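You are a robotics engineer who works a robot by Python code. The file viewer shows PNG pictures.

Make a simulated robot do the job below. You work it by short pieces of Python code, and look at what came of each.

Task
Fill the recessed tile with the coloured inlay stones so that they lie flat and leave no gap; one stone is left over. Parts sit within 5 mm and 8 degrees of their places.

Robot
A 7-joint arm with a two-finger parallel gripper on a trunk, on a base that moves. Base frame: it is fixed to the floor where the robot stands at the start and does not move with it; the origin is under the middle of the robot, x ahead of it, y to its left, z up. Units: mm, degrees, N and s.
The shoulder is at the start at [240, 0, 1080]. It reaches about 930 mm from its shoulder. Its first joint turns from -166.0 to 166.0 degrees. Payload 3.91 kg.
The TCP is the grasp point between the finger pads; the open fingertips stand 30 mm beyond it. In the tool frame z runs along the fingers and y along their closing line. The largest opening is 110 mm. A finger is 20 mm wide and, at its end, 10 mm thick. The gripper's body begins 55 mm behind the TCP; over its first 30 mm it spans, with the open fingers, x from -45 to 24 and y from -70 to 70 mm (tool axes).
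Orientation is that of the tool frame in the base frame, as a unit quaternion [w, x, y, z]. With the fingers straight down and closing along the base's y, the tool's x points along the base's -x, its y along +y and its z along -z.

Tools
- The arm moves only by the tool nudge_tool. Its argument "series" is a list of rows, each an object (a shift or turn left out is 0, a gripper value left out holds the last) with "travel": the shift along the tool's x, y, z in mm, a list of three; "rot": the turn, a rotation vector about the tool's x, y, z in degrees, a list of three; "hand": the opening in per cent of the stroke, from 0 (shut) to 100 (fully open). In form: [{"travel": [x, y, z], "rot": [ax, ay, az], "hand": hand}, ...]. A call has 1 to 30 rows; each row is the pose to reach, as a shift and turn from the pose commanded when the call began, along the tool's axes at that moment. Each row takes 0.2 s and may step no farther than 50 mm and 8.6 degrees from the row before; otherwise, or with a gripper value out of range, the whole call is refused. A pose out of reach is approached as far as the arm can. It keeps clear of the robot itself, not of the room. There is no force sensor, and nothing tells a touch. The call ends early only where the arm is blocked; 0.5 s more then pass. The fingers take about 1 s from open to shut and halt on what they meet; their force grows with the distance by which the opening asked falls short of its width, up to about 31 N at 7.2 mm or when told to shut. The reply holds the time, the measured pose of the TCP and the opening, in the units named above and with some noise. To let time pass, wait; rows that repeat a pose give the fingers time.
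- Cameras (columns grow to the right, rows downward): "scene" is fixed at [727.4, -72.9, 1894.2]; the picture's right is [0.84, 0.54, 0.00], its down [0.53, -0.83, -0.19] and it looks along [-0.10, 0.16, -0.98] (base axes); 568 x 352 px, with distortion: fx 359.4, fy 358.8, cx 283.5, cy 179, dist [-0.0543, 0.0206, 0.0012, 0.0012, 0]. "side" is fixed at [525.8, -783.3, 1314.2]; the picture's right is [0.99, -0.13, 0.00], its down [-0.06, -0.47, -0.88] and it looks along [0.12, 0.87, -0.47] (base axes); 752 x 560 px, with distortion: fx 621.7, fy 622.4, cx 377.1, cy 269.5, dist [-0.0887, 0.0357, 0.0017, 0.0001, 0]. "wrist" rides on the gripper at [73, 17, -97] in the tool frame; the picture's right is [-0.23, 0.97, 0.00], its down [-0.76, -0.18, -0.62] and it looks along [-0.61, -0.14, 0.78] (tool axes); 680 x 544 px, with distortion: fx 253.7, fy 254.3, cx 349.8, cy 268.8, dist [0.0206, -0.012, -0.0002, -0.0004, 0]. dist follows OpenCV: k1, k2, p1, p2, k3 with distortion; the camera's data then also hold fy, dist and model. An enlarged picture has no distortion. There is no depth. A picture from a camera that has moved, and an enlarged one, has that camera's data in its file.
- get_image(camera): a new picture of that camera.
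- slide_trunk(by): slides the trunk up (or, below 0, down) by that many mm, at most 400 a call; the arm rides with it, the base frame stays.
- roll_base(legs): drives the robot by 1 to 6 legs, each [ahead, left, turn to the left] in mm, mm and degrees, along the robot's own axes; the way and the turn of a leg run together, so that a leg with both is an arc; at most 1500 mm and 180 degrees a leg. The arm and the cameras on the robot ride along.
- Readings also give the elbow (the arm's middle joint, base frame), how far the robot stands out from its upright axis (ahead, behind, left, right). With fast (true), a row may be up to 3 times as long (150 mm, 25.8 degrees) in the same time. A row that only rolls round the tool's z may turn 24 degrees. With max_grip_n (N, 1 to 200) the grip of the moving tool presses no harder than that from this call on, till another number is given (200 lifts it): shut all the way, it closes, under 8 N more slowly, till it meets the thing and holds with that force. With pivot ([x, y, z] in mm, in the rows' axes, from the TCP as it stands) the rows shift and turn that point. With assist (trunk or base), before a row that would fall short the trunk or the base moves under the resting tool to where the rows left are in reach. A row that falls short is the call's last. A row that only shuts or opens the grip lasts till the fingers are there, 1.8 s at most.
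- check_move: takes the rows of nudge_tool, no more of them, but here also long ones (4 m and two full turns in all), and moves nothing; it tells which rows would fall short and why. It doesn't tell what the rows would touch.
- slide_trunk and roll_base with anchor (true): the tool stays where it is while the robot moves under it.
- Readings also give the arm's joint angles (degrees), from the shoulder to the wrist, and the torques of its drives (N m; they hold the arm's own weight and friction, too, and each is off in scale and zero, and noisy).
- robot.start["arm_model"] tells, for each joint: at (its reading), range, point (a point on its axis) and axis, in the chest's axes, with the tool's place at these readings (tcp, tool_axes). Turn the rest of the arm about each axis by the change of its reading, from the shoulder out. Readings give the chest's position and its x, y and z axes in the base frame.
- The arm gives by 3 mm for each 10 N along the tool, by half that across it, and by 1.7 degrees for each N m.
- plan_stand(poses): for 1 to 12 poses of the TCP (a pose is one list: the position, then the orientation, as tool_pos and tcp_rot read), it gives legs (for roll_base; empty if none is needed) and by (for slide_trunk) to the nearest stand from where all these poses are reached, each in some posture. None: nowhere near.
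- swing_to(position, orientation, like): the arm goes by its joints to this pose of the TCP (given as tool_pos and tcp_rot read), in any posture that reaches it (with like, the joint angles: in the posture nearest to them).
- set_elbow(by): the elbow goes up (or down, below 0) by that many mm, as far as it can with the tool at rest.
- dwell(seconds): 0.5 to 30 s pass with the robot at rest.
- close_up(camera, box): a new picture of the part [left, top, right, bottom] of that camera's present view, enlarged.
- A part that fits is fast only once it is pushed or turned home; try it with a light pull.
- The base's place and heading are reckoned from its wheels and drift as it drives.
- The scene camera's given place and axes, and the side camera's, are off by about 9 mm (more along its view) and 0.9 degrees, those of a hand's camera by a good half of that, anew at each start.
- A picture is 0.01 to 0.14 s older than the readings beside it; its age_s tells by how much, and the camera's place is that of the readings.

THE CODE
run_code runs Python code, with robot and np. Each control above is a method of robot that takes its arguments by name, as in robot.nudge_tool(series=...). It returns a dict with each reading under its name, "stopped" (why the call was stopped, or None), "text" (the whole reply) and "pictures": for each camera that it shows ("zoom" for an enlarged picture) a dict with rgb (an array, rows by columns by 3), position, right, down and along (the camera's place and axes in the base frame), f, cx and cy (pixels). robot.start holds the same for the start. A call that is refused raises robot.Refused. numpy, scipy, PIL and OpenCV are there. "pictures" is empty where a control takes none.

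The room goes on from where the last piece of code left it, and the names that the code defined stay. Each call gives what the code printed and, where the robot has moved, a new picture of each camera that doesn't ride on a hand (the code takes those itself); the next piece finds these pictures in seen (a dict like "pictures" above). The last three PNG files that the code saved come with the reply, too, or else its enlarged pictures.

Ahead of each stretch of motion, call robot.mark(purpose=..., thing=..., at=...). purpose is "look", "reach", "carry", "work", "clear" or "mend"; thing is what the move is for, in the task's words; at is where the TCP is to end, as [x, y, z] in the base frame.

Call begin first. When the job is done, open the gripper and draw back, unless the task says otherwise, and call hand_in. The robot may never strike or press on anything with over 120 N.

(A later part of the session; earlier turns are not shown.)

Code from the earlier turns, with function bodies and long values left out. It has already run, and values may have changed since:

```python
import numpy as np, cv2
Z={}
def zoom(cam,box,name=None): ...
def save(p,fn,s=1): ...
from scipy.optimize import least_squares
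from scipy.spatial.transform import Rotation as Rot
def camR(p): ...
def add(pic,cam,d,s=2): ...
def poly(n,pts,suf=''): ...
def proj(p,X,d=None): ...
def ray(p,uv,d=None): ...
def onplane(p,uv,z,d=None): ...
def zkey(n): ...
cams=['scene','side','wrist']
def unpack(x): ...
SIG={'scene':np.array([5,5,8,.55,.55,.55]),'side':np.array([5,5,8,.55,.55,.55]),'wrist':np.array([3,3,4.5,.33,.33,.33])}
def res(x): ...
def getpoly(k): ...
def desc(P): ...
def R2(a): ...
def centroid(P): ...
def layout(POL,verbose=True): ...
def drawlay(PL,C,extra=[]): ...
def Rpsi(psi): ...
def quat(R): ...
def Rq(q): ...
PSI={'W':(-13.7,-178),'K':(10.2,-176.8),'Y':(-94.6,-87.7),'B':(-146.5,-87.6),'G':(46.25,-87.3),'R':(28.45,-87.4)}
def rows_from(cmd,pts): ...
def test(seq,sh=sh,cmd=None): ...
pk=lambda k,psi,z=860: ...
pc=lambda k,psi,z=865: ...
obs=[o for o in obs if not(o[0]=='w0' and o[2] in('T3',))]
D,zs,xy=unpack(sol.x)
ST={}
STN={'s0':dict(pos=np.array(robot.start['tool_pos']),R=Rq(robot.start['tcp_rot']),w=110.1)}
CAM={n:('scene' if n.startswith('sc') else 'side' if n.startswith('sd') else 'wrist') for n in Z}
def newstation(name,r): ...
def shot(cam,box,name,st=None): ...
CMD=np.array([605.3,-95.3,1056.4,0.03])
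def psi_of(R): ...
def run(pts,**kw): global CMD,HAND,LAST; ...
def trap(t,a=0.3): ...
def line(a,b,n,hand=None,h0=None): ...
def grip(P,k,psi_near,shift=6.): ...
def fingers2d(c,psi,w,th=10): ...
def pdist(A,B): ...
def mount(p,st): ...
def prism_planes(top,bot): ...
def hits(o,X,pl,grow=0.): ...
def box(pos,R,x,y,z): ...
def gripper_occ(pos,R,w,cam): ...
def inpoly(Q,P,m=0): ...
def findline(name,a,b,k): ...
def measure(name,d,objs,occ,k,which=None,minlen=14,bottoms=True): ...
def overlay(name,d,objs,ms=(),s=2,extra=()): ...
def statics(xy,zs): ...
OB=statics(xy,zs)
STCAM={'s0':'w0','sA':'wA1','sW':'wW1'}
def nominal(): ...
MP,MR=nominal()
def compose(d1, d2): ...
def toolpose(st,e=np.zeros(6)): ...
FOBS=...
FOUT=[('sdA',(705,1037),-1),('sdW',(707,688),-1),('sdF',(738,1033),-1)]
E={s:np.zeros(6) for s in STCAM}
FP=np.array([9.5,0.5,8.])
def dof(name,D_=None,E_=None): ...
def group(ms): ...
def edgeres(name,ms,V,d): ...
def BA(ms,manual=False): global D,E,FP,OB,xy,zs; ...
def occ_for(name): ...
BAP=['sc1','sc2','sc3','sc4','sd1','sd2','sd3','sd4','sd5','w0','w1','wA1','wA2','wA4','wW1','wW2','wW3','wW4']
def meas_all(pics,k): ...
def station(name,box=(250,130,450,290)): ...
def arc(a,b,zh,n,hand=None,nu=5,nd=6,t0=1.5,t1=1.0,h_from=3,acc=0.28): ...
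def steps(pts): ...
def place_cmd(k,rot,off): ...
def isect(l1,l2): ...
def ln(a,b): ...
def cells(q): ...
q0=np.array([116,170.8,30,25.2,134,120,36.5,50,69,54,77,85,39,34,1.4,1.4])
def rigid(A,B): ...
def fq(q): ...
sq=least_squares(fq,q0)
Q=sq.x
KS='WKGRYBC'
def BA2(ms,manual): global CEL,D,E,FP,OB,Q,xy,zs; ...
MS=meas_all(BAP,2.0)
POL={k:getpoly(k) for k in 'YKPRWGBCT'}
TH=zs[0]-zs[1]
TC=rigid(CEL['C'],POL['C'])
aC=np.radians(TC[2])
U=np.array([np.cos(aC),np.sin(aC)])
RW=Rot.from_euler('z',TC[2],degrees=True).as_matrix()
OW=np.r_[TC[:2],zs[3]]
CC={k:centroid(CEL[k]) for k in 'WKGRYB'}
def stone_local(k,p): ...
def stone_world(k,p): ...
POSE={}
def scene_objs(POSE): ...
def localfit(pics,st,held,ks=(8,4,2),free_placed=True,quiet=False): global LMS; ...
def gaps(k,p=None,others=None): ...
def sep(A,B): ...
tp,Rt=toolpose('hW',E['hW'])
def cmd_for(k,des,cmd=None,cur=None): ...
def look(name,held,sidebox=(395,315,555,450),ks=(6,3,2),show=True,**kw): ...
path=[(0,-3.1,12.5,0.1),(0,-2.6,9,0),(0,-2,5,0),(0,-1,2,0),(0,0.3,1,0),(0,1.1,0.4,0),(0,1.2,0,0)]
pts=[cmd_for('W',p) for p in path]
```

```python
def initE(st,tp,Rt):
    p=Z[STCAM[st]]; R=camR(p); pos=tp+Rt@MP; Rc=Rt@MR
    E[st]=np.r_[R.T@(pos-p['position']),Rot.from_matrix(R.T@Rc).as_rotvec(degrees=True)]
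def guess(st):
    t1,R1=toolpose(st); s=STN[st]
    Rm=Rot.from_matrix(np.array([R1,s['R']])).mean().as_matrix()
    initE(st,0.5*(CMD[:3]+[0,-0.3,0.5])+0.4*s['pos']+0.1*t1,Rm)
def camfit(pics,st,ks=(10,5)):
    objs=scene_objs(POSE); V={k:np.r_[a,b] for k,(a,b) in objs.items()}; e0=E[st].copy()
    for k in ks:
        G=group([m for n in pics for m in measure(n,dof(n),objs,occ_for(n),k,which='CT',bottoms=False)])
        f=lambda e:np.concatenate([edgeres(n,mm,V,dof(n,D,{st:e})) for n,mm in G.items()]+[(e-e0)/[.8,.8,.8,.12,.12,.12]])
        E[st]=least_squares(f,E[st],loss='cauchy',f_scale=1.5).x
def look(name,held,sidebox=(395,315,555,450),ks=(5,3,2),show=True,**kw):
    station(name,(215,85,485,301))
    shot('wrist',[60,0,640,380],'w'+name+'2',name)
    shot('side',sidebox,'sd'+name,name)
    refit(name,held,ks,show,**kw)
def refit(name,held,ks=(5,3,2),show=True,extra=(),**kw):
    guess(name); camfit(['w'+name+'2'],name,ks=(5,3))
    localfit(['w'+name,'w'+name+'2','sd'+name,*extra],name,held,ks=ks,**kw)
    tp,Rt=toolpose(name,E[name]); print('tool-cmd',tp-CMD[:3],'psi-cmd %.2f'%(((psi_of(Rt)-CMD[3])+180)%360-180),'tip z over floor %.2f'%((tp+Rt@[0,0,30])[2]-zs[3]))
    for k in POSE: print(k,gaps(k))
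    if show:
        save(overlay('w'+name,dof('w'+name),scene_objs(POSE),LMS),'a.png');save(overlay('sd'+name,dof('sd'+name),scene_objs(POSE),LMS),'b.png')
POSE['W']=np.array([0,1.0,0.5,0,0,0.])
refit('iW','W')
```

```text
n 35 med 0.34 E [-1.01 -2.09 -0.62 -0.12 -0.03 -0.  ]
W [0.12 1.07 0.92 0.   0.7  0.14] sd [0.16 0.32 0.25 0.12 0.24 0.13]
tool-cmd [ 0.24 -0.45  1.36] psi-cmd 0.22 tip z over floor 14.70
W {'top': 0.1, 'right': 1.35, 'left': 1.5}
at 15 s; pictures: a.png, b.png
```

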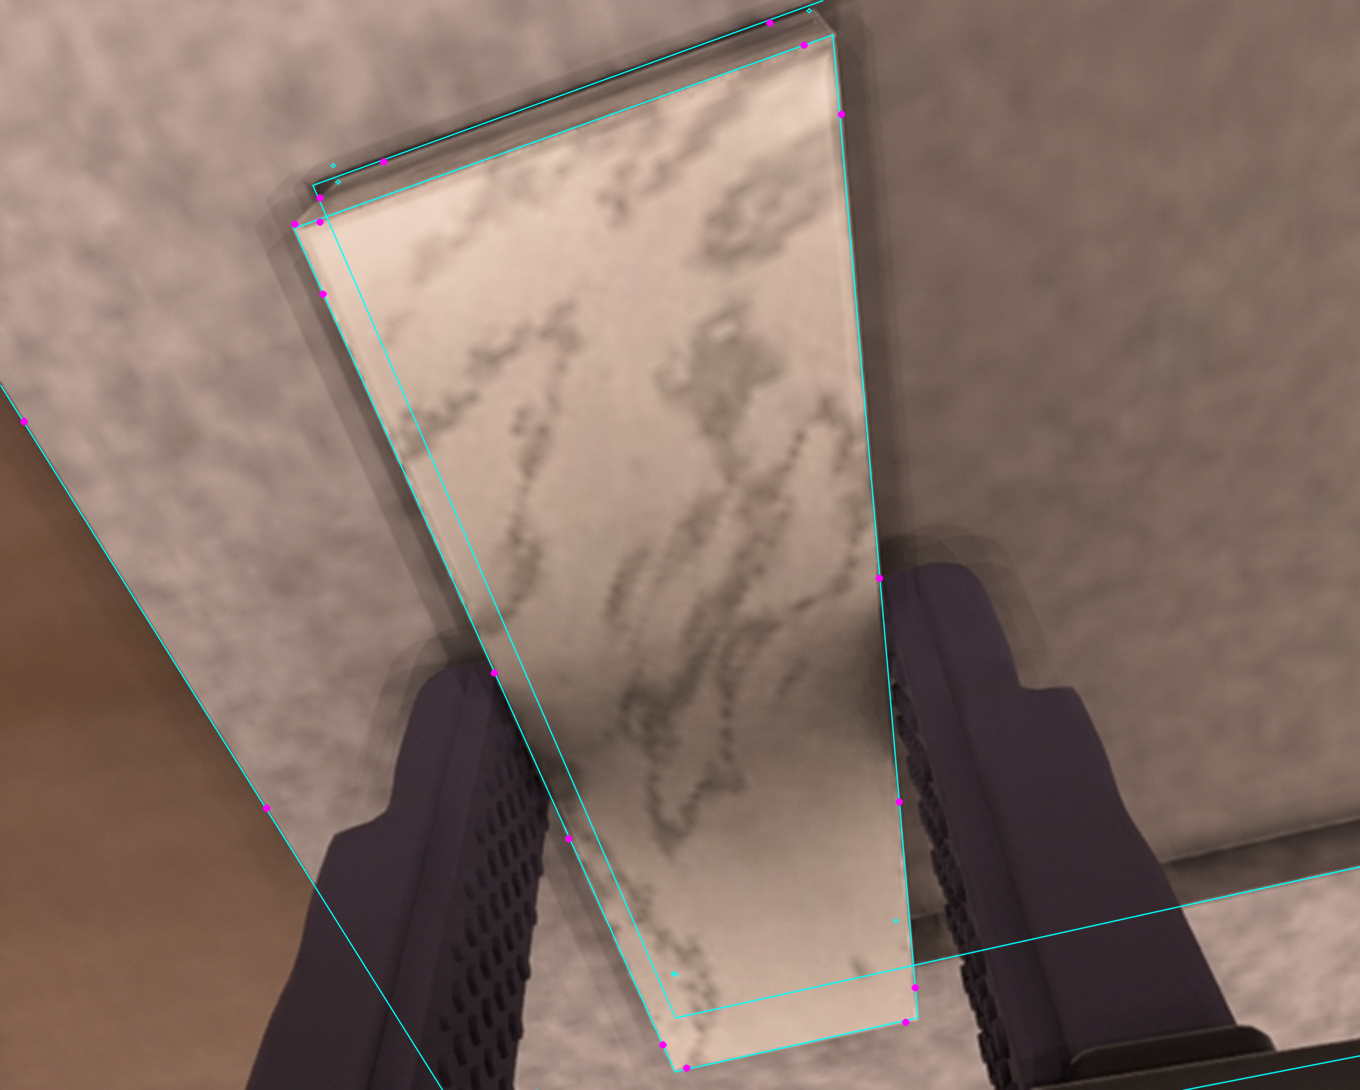

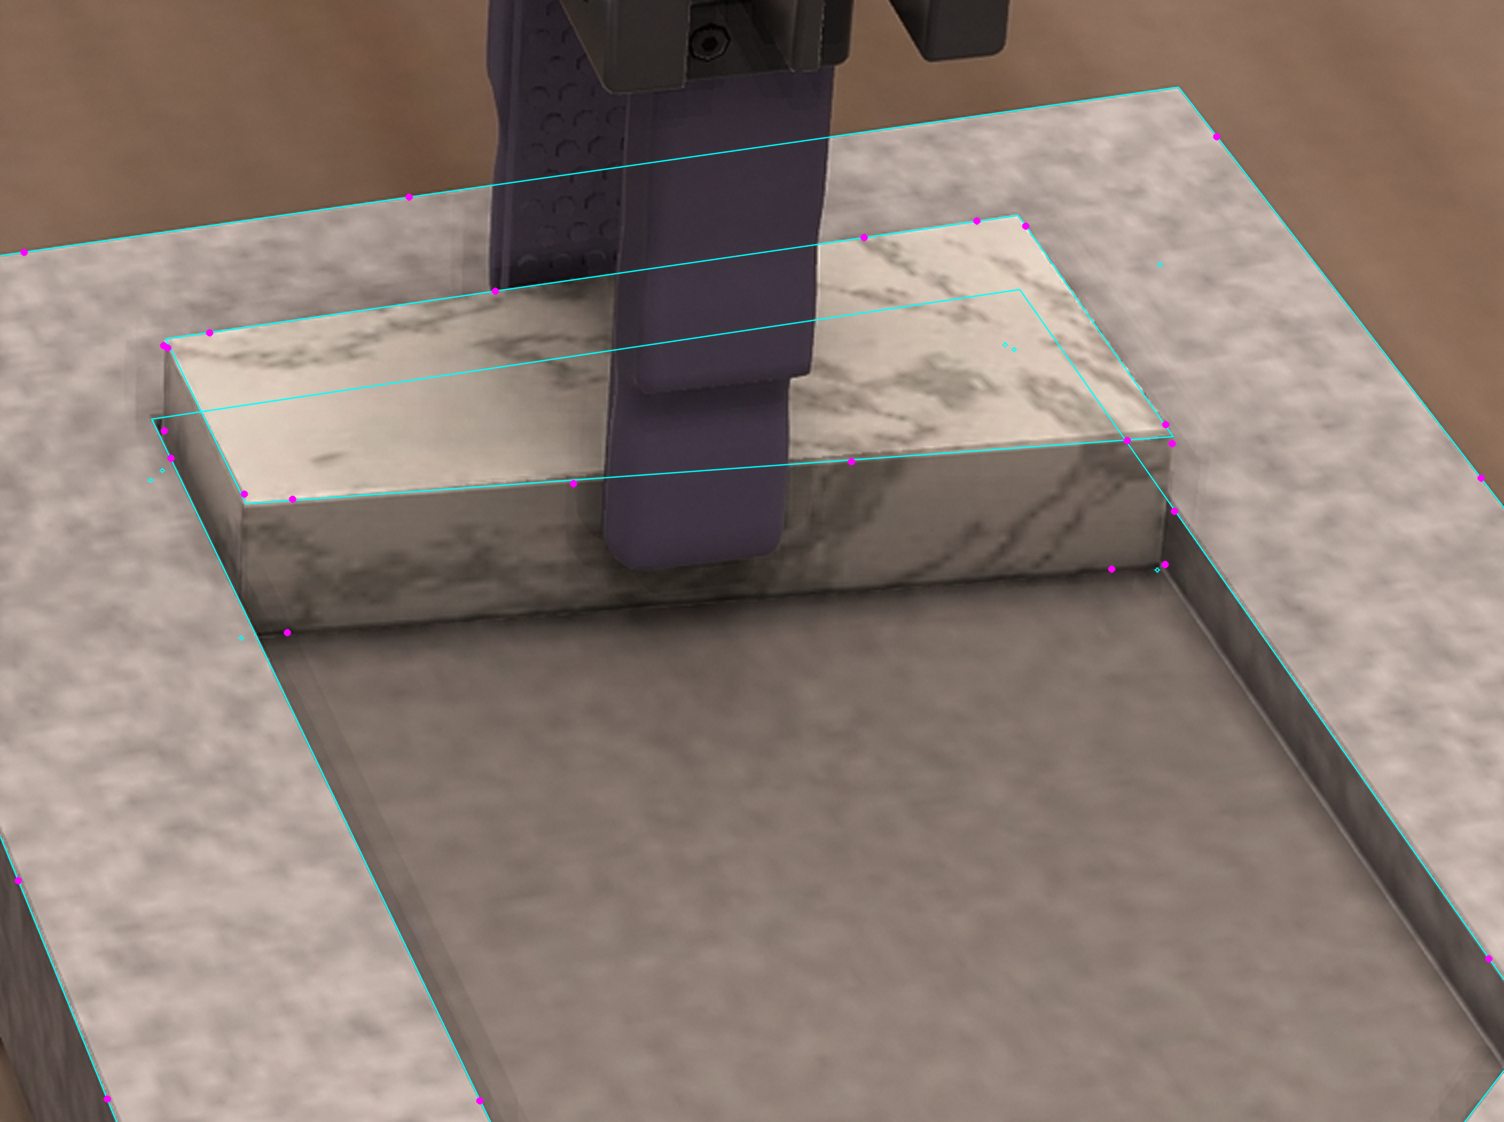

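```python
ORDER='WYKBGR'; SHIFT={'Y':4,'K':5,'B':4,'G':5,'R':5}
ex=[]
for i,k in enumerate(ORDER[1:],1):
    P=stone_world(k,np.zeros(6))[0][:,:2]
    c,psi,w=grip(P,k,PSI[k][1],SHIFT[k])
    F=fingers2d(c,psi,w)+fingers2d(c,psi,w+14); ex+=F[:2]
    print(k,round(psi,1),round(w,1),[round(min(sep(f if cv2.contourArea(np.float32(f),True)<0 else f[::-1],stone_world(o,np.zeros(6))[0][:,:2]) for o in ORDER[:i]),1) for f in F])
save(drawlay({k:stone_world(k,np.zeros(6))[0][:,:2] for k in ORDER},POL['C'],ex),'c.png')
def release(k,w):
    robot.mark(purpose='clear',thing=NAME[k],at=[float(CMD[0]),float(CMD[1]),float(CMD[2]+40)])
    return run([[*CMD,w]])
NAME={'W':'white inlay stone','Y':'yellow inlay stone','K':'black inlay stone','B':'blue inlay stone','G':'green inlay stone','R':'red inlay stone'}
def arc_auto(b,zh,hand=None,nmin=16,**kw):
    for n in range(nmin,31):
        for acc in (0.3,0.22,0.15,0.1) if n>=26 else (0.3,0.22):
            pts=arc(CMD,b,zh,n,hand=hand,acc=acc,**kw); s=steps(pts)
            if s[0]<46 and s[1]<8.45: return pts
    raise ValueError
def reach(k,hover=22):
    c,psi,w=grip(POL[k],k,PSI[k][0],SHIFT[k])
    robot.mark(purpose='reach',thing=NAME[k],at=[float(c[0]),float(c[1]),float(zs[0]+23)])
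    pts=arc_auto([*c,zs[0]+30+hover,psi],zs[0]+30+65,hand=w+18); print(len(pts),steps(pts))
    run(pts)
    st='a'+k; station(st,(215,85,485,301)); shot('wrist',[20,0,680,380],'w'+st+'2',st)
    q=proj(robot.start['pictures']['side'],np.r_[c,zs[0]],D['side'])[0]
    shot('side',[q[0]-60,q[1]-55,q[0]+60,q[1]+35],'sd'+st,st)
    return st
release('W',56)
shot('side',(395,315,535,420),'sdrW','iW')
st=reach('Y')
GONE={'W'}
def trayfit(st,ks=(8,4,2)):
    guess(st); e0=E[st].copy(); objs={k:OB[k] for k in 'YKPRWGB' if k not in GONE}; V={k:np.r_[a,b] for k,(a,b) in objs.items()}
    for k in ks:
        ms=[m for n in('w'+st,'w'+st+'2') for m in measure(n,dof(n),objs,occ_for(n),k if n=='w'+st else max(k*.6,2),bottoms=False)]; G=group(ms)
        f=lambda e:np.concatenate([edgeres(n,mm,V,dof(n,D,{st:e})) for n,mm in G.items()]+[(e-e0)/[1,1,1,.12,.12,.12]])
        s=least_squares(f,E[st],loss='cauchy',f_scale=1.5); E[st]=s.x
    tp,Rt=toolpose(st,E[st]); print('n',len(ms),'med',np.median(np.abs(s.fun)).round(2),'tool-cmd',tp-CMD[:3],'psi-cmd %.2f'%(((psi_of(Rt)-CMD[3])+180)%360-180))
    save(overlay('w'+st,dof('w'+st),objs,ms),'a.png')
    return tp-CMD[:3]
off=trayfit(st)
```

```text
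Y -87.5 66.6 [np.float64(6.0), np.float64(10.3), np.float64(8.5), np.float64(10.7)]
K -176.6 38.3 [np.float64(79.3), np.float64(31.6), np.float64(86.2), np.float64(24.7)]
B -87.5 71.4 [np.float64(14.2), np.float64(2.2), np.float64(15.4), np.float64(8.3)]
G -87.5 38.4 [np.float64(-9.7), np.float64(38.6), np.float64(-16.7), np.float64(45.6)]
R -87.5 45.7 [np.float64(-9.7), np.float64(14.4), np.float64(-16.7), np.float64(14.4)]
t 15.3 stopped None cmd [ 709.25 -140.05  864.   -178.24] meas [709.1, -141.0, 865.4] psi -178.28 tilt [-0.    0.11] w 56.3 q [89.3, 106.5, -101.5, 120.5, -81.0, 72.0, 26.3]
19 (np.float64(43.27929736933831), np.float64(6.525027469405302))
t 19.4 stopped None cmd [673.35 414.93 883.09 -94.27] meas [674.4, 416.6, 884.2] psi -94.46 tilt [-0.26 -0.4 ] w 84.8 q [7.7, 103.2, -98.0, 110.0, -79.9, 78.3, 14.8]
station aY tool [675.32 413.53 884.09] psi -94.39 tilt [-0.26 -0.26] minus cmd [ 1.97 -1.39  0.99] -0.12
n 25 med 0.37 tool-cmd [ 0.18 -0.66  2.57] psi-cmd -0.18
at 19 s; pictures: scene, side, c.png, a.png
```

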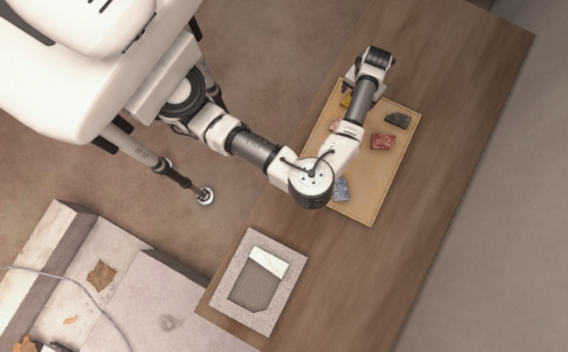

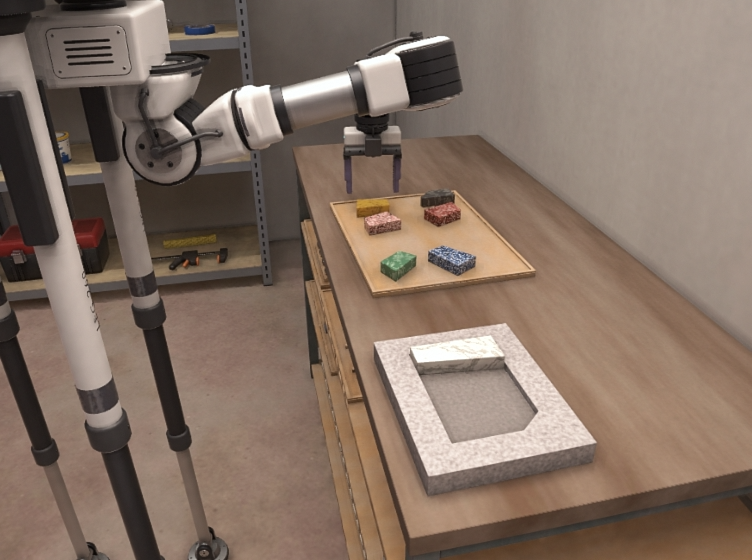

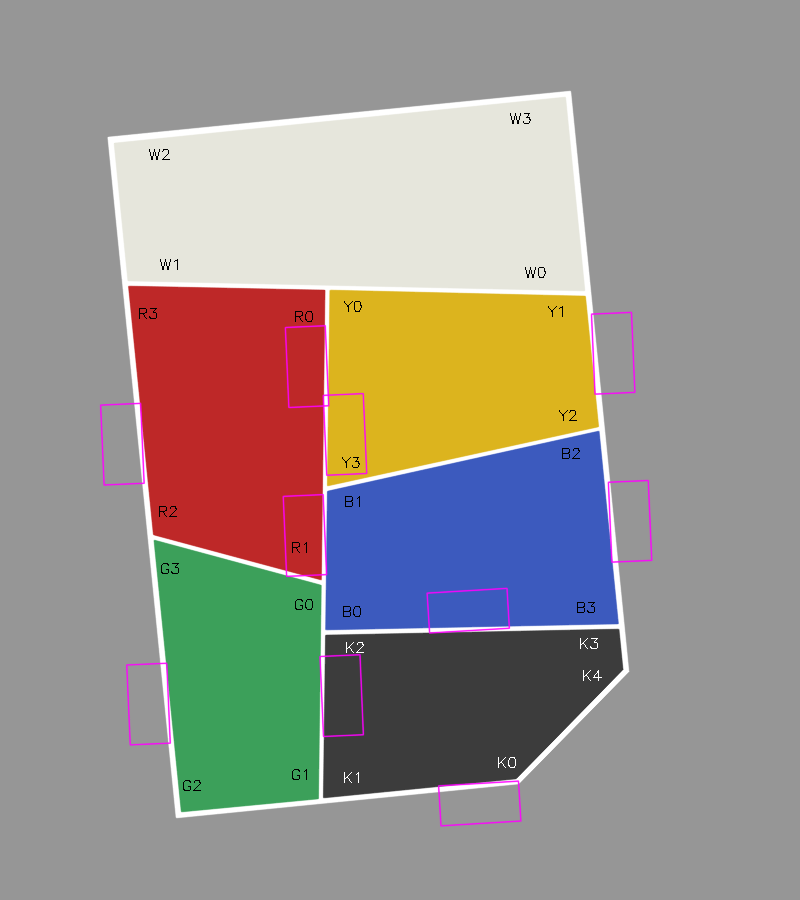

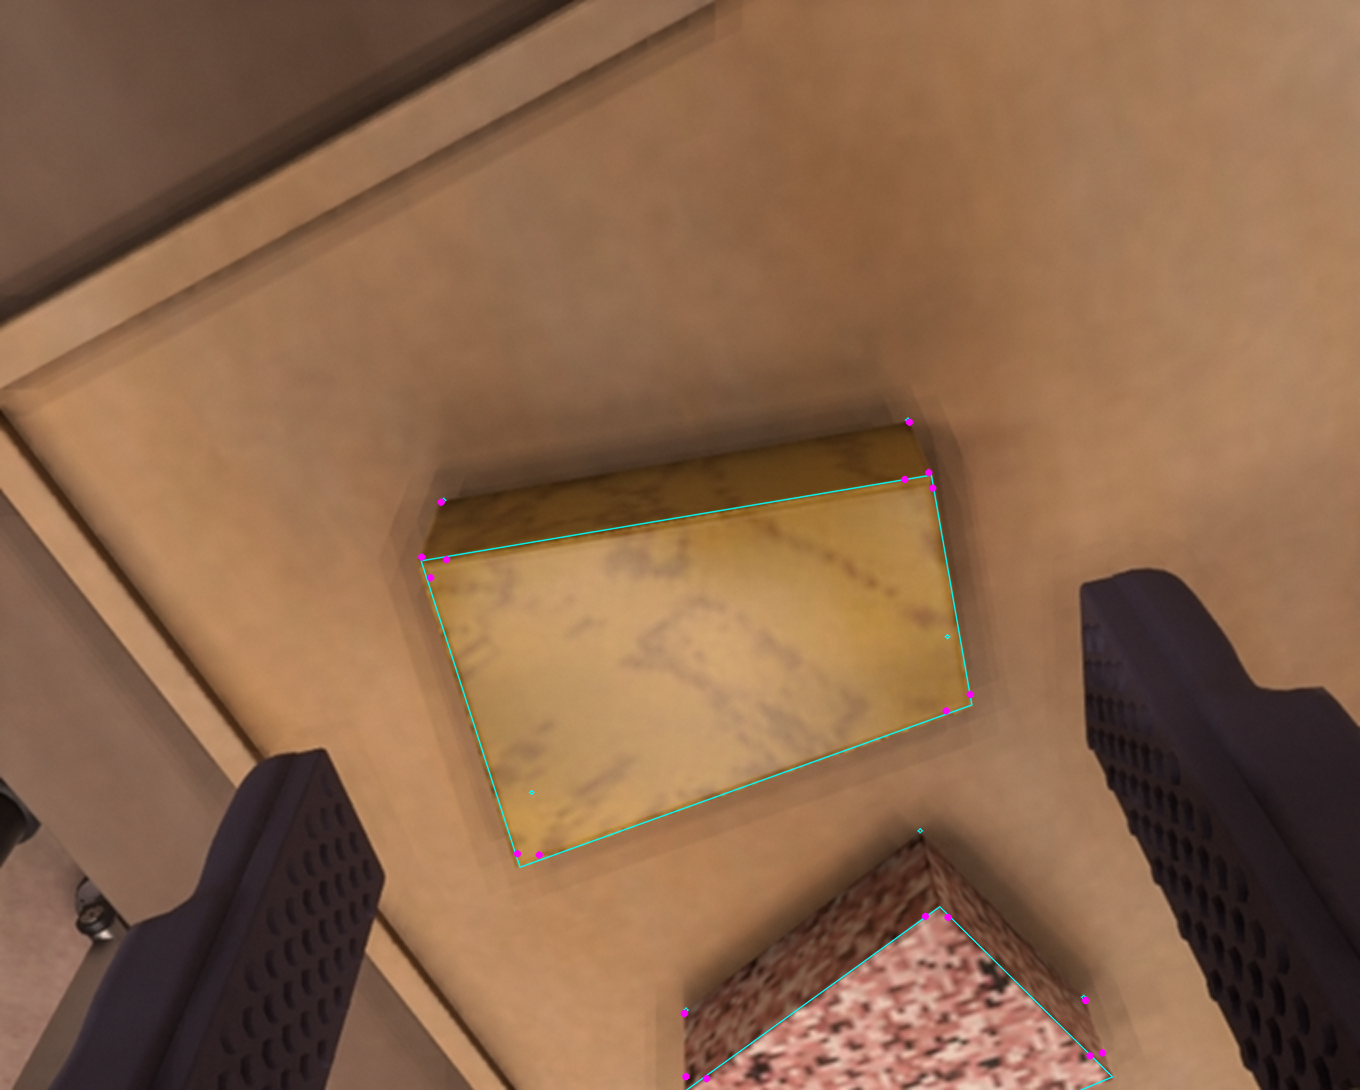

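```python
def tips(st):
    tp,Rt=toolpose(st,E[st]); w=STN[st]['w']
    return [tp+Rt@[x*FP[0],s*(w/2+FP[1]),30] for x in(1,-1) for s in(1,-1)]
save(overlay('sdaY',dof('sdaY'),{k:OB[k] for k in 'YP'},extra=tips('aY')),'a.png')
shot('side',(395,315,535,420),'sdW1'); shot('scene',(228,240,300,300),'scW1')
def sidefit(pics,ks=(3,2,2),free=False):
    localfit(pics,None,None,ks=ks,free_placed=(not free))
POSE['W']=np.array([0,1.0,0.9,0,0,0.])
sidefit(['sdW1','scW1'],free=True); print(gaps('W'))
save(overlay('scW1',dof('scW1'),scene_objs(POSE),LMS),'b.png')
```

```text
n 17 med 0.25 E [0. 0. 0. 0. 0. 0.]
W [-0.21  0.77  1.17 -0.25  0.1   0.07] sd [0.09 0.15 0.14 0.14 0.31 0.14]
{'top': 0.35, 'right': 1.57, 'left': 1.13}
at 19 s; pictures: a.png, b.png
```

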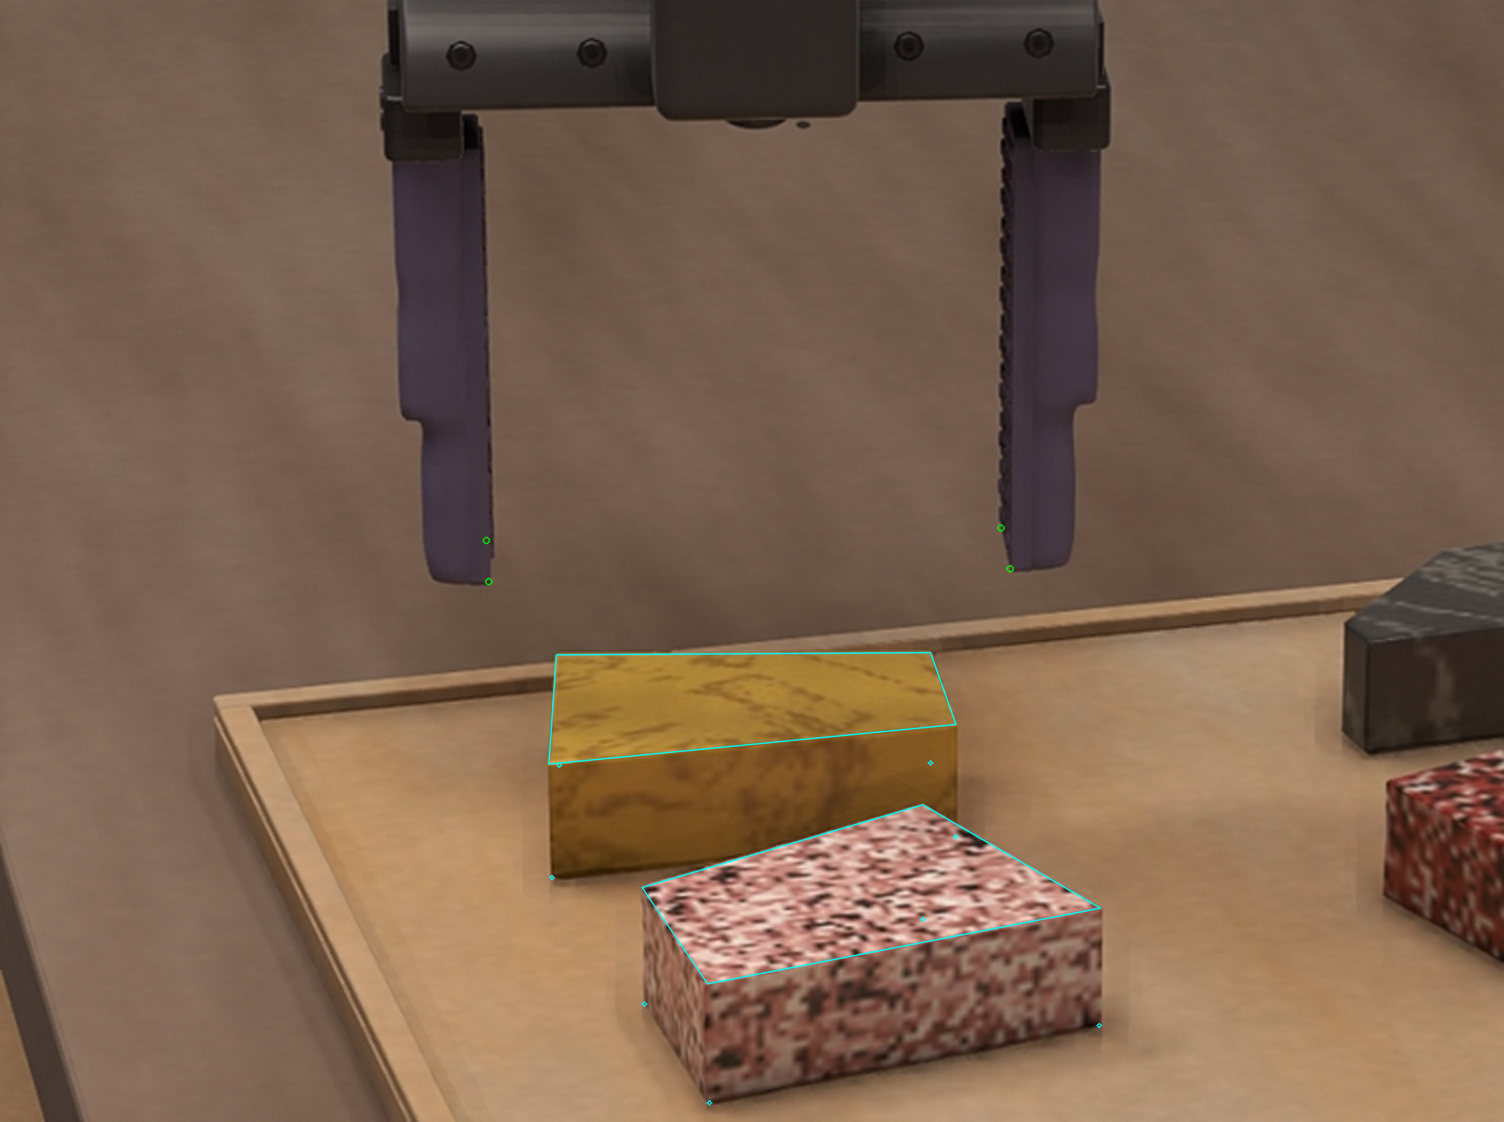

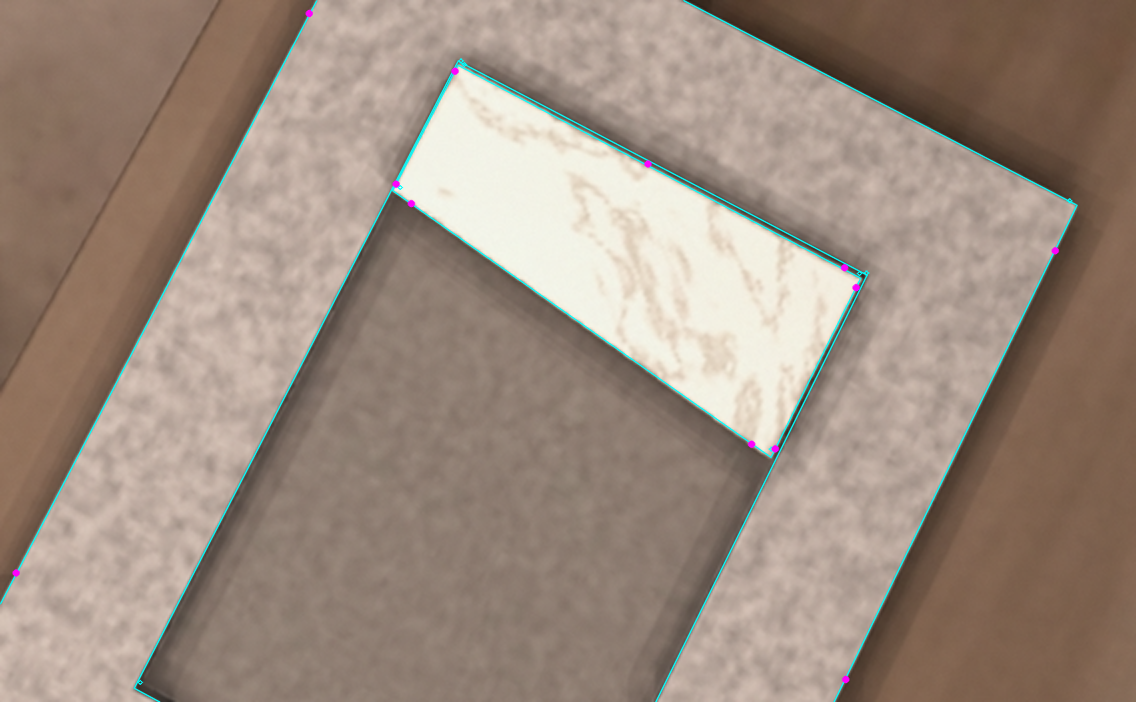

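```python
zs[3]+=1.1; OW[2]=zs[3]; OB=statics(xy,zs); POSE['W']=np.array([-0.1,0.9,0,-0.15,0,0.]); SHIFT['B']=2
GD={}
def pick(k,off,depth):
    c,psi,w=grip(POL[k],k,PSI[k][0],SHIFT[k])
    tgt=np.array([c[0]-off[0],c[1]-off[1],zs[0]+30-depth-off[2],psi])
    r=run(line(CMD,tgt,4)+[[*tgt,0]])
    GD[k]=(c,psi,depth); print('expected width',round(w,1))
    assert abs(r['width']-w)<3.5
    st='g'+k; station(st,(215,85,485,301))
    q=proj(robot.start['pictures']['side'],np.r_[c,zs[0]],D['side'])[0]
    shot('side',[q[0]-60,q[1]-55,q[0]+60,q[1]+35],'sd'+st,st)
def carry(k,hov,final):
    c,psi,depth=GD[k]
    T=rigid(POL[k],stone_world(k,np.r_[hov[:2],0,hov[3],0,0])[0][:,:2])
    rot=T[2]+360*np.round((PSI[k][1]-PSI[k][0]-T[2])/360)
    xyT=R2(rot)@c+T[:2]+[0,0.4]; zT=zs[3]+TH+hov[2]-depth+30-0.4
    pts=arc_auto([*xyT,zT,CMD[3]+rot],max(CMD[2]+65,zT+30)); print(len(pts),steps(pts))
    robot.mark(purpose='carry',thing=NAME[k],at=[float(xyT[0]),float(xyT[1]),float(zT-hov[2]+final)])
    run(pts); GONE.add(k)
    POSE[k]=np.r_[hov,0,0.]
pick('Y',[0.1,-0.6,2.1],9)
carry('Y',np.array([-2.5,-4,14,0.]),0)
look('hY','Y',sidebox=(400,315,550,427),ks=(8,4,2))
```

```text
t 21.8 stopped None cmd [673.25 415.53 849.99 -94.27] meas [674.3, 415.4, 850.2] psi -94.46 tilt [0. 0.] w 66.2 q [7.0, 100.8, -101.5, 110.1, -83.6, 75.6, 15.7]
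expected width 66.6
station gY tool [675.59 414.31 850.09] psi -94.39 tilt [0.08 0.03] minus cmd [ 2.34 -1.22  0.1 ] -0.13
20 (np.float64(44.289193574801835), np.float64(0.4958623035052483))
t 26.2 stopped None cmd [ 738.29 -184.79  876.58  -87.5 ] meas [738.6, -184.5, 877.0] psi -87.57 tilt [-0.32 -0.17] w 66.2 q [88.9, 97.6, -94.9, 110.9, -84.5, 83.0, -71.2]
station hY tool [ 738.98 -187.17  876.99] psi -87.43 tilt [-0.29 -0.05] minus cmd [ 0.69 -2.38  0.41] 0.07
n 47 med 0.35 E [-1.   -1.34 -1.67 -0.03 -0.01  0.03]
W [-0.13  0.96 -0.01 -0.33  0.01 -0.  ] sd [0.09 0.1  0.05 0.11 0.05 0.05]
Y [-2.38 -3.6  15.85  0.24  0.89  0.59] sd [0.13 0.12 0.11 0.17 0.25 0.18]
tool-cmd [ 0.06 -0.19  0.92] psi-cmd 0.04 tip z over floor 25.75
W {'top': 0.11, 'right': 1.43, 'left': 1.22, 'Y': 5.74}
Y {'right': 3.94, 'W': 5.45}
at 26 s; pictures: scene, side, a.png, b.png
```

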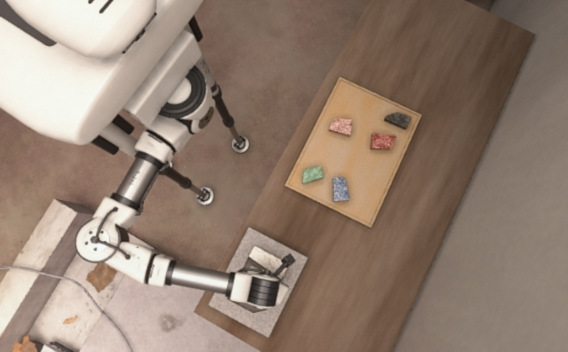

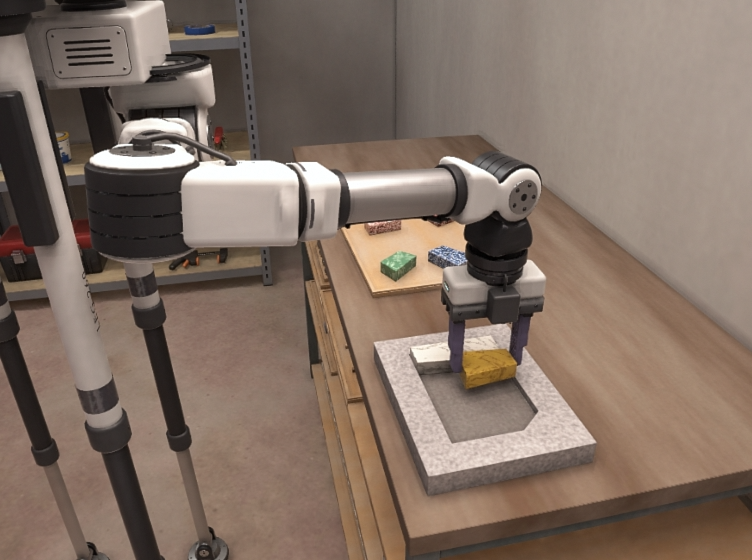

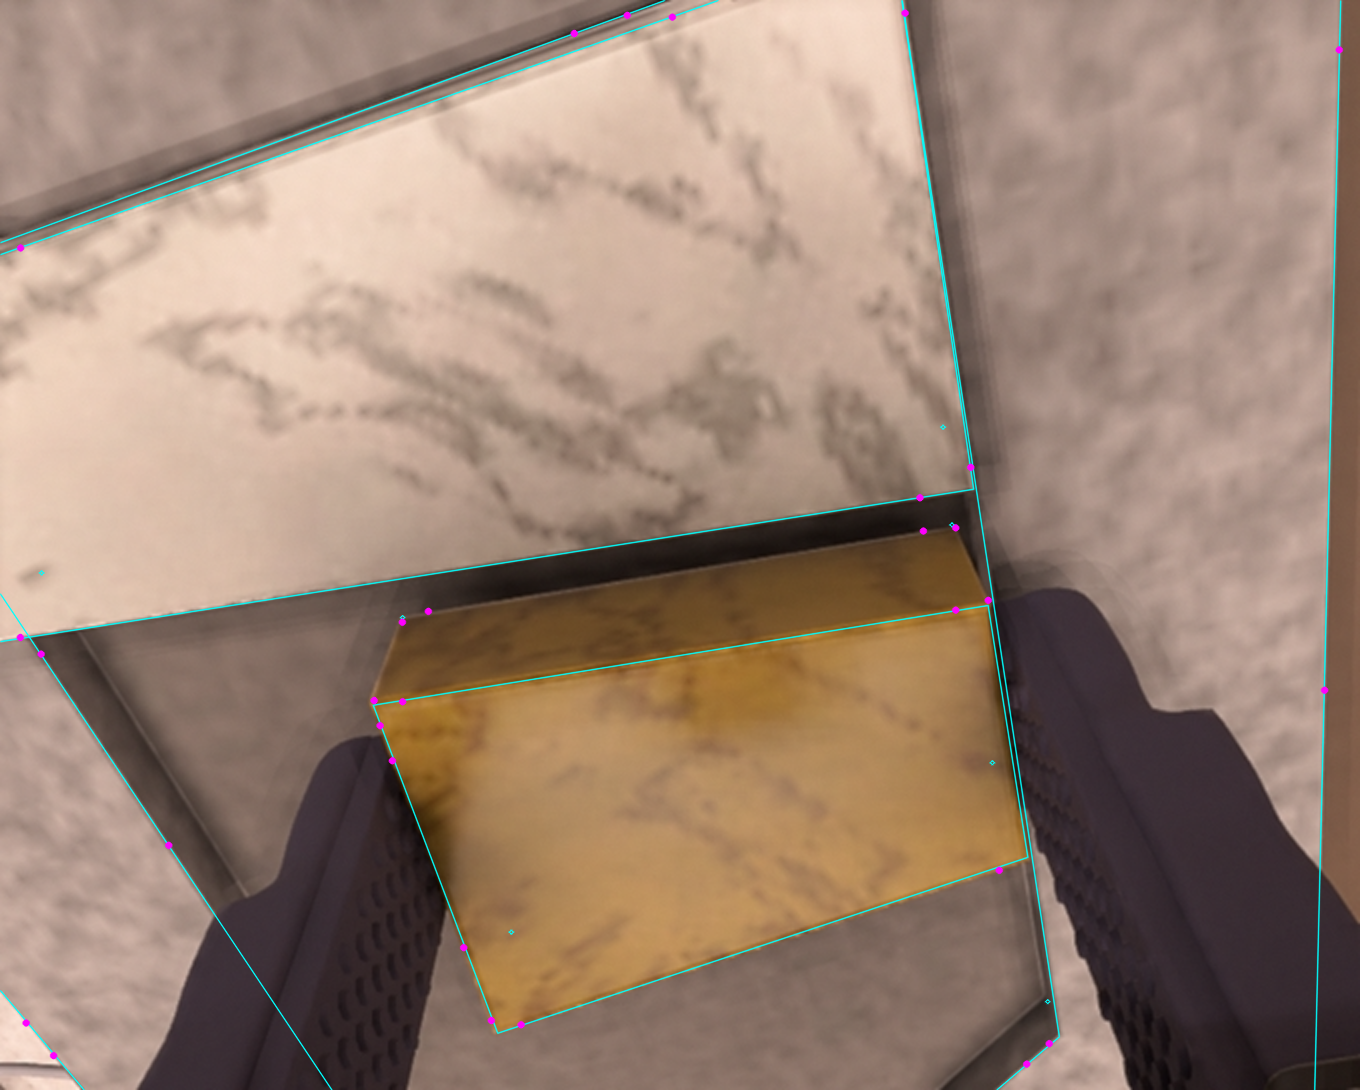

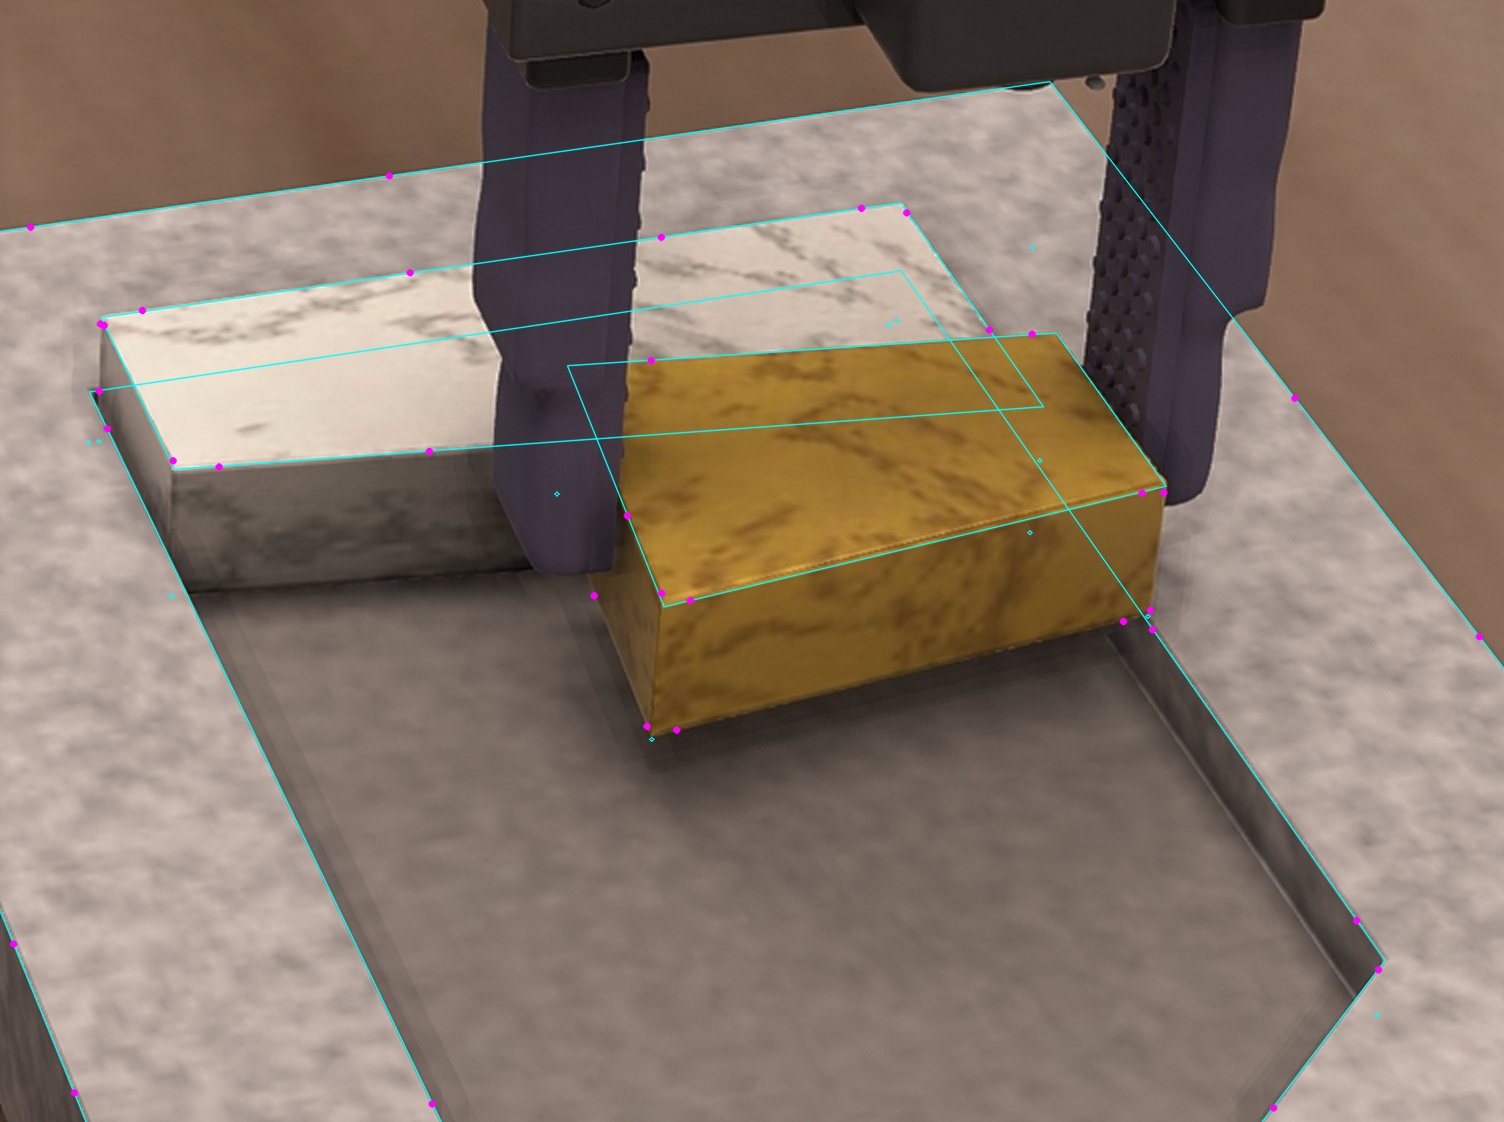

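```python
def insert(k,path,name,**kw):
    pts=[cmd_for(k,p) for p in path]
    run(pts); POSE[k][:4]=path[-1]
    look(name,k,**kw)
fin=(1.1,1.6,0,-0.15)
print(gaps('Y',np.r_[fin,0,0]))
insert('Y',[(-2.1,-3.1,13.5,0.1),(-1.6,-2.2,9,0),(-1,-1.2,4.5,-.1),(0,0.2,1.6,-.15),(0.8,1.2,0.7,-.15),(1.1,1.6,0.2,-.15),fin],'iY',sidebox=(400,315,550,427))
```

```text
{'right': 0.28, 'W': 0.37}
t 27.8 stopped None cmd [ 741.26 -179.29  860.73  -87.89] meas [741.6, -179.8, 862.1] psi -88.06 tilt [-0.24  0.08] w 66.2 q [88.0, 96.6, -96.5, 111.0, -86.1, 81.8, -69.7]
station iY tool [ 741.72 -180.18  860.53] psi -87.93 tilt [-0.17  0.05] minus cmd [ 0.46 -0.9  -0.2 ] -0.04
n 40 med 0.31 E [-0.86  0.13 -1.36 -0.12 -0.03  0.07]
W [-0.14  0.9   0.   -0.35  0.01  0.01] sd [0.11 0.09 0.05 0.11 0.05 0.05]
Y [ 0.68  1.49  0.39 -0.53  1.25  0.33] sd [0.16 0.17 0.14 0.23 0.32 0.24]
tool-cmd [-0.33 -0.19  1.11] psi-cmd -0.11 tip z over floor 10.09
W {'top': 0.16, 'right': 1.44, 'left': 1.19, 'Y': 0.48}
Y {'right': 0.71, 'W': 0.06}
at 28 s; pictures: scene, side, a.png, b.png
```

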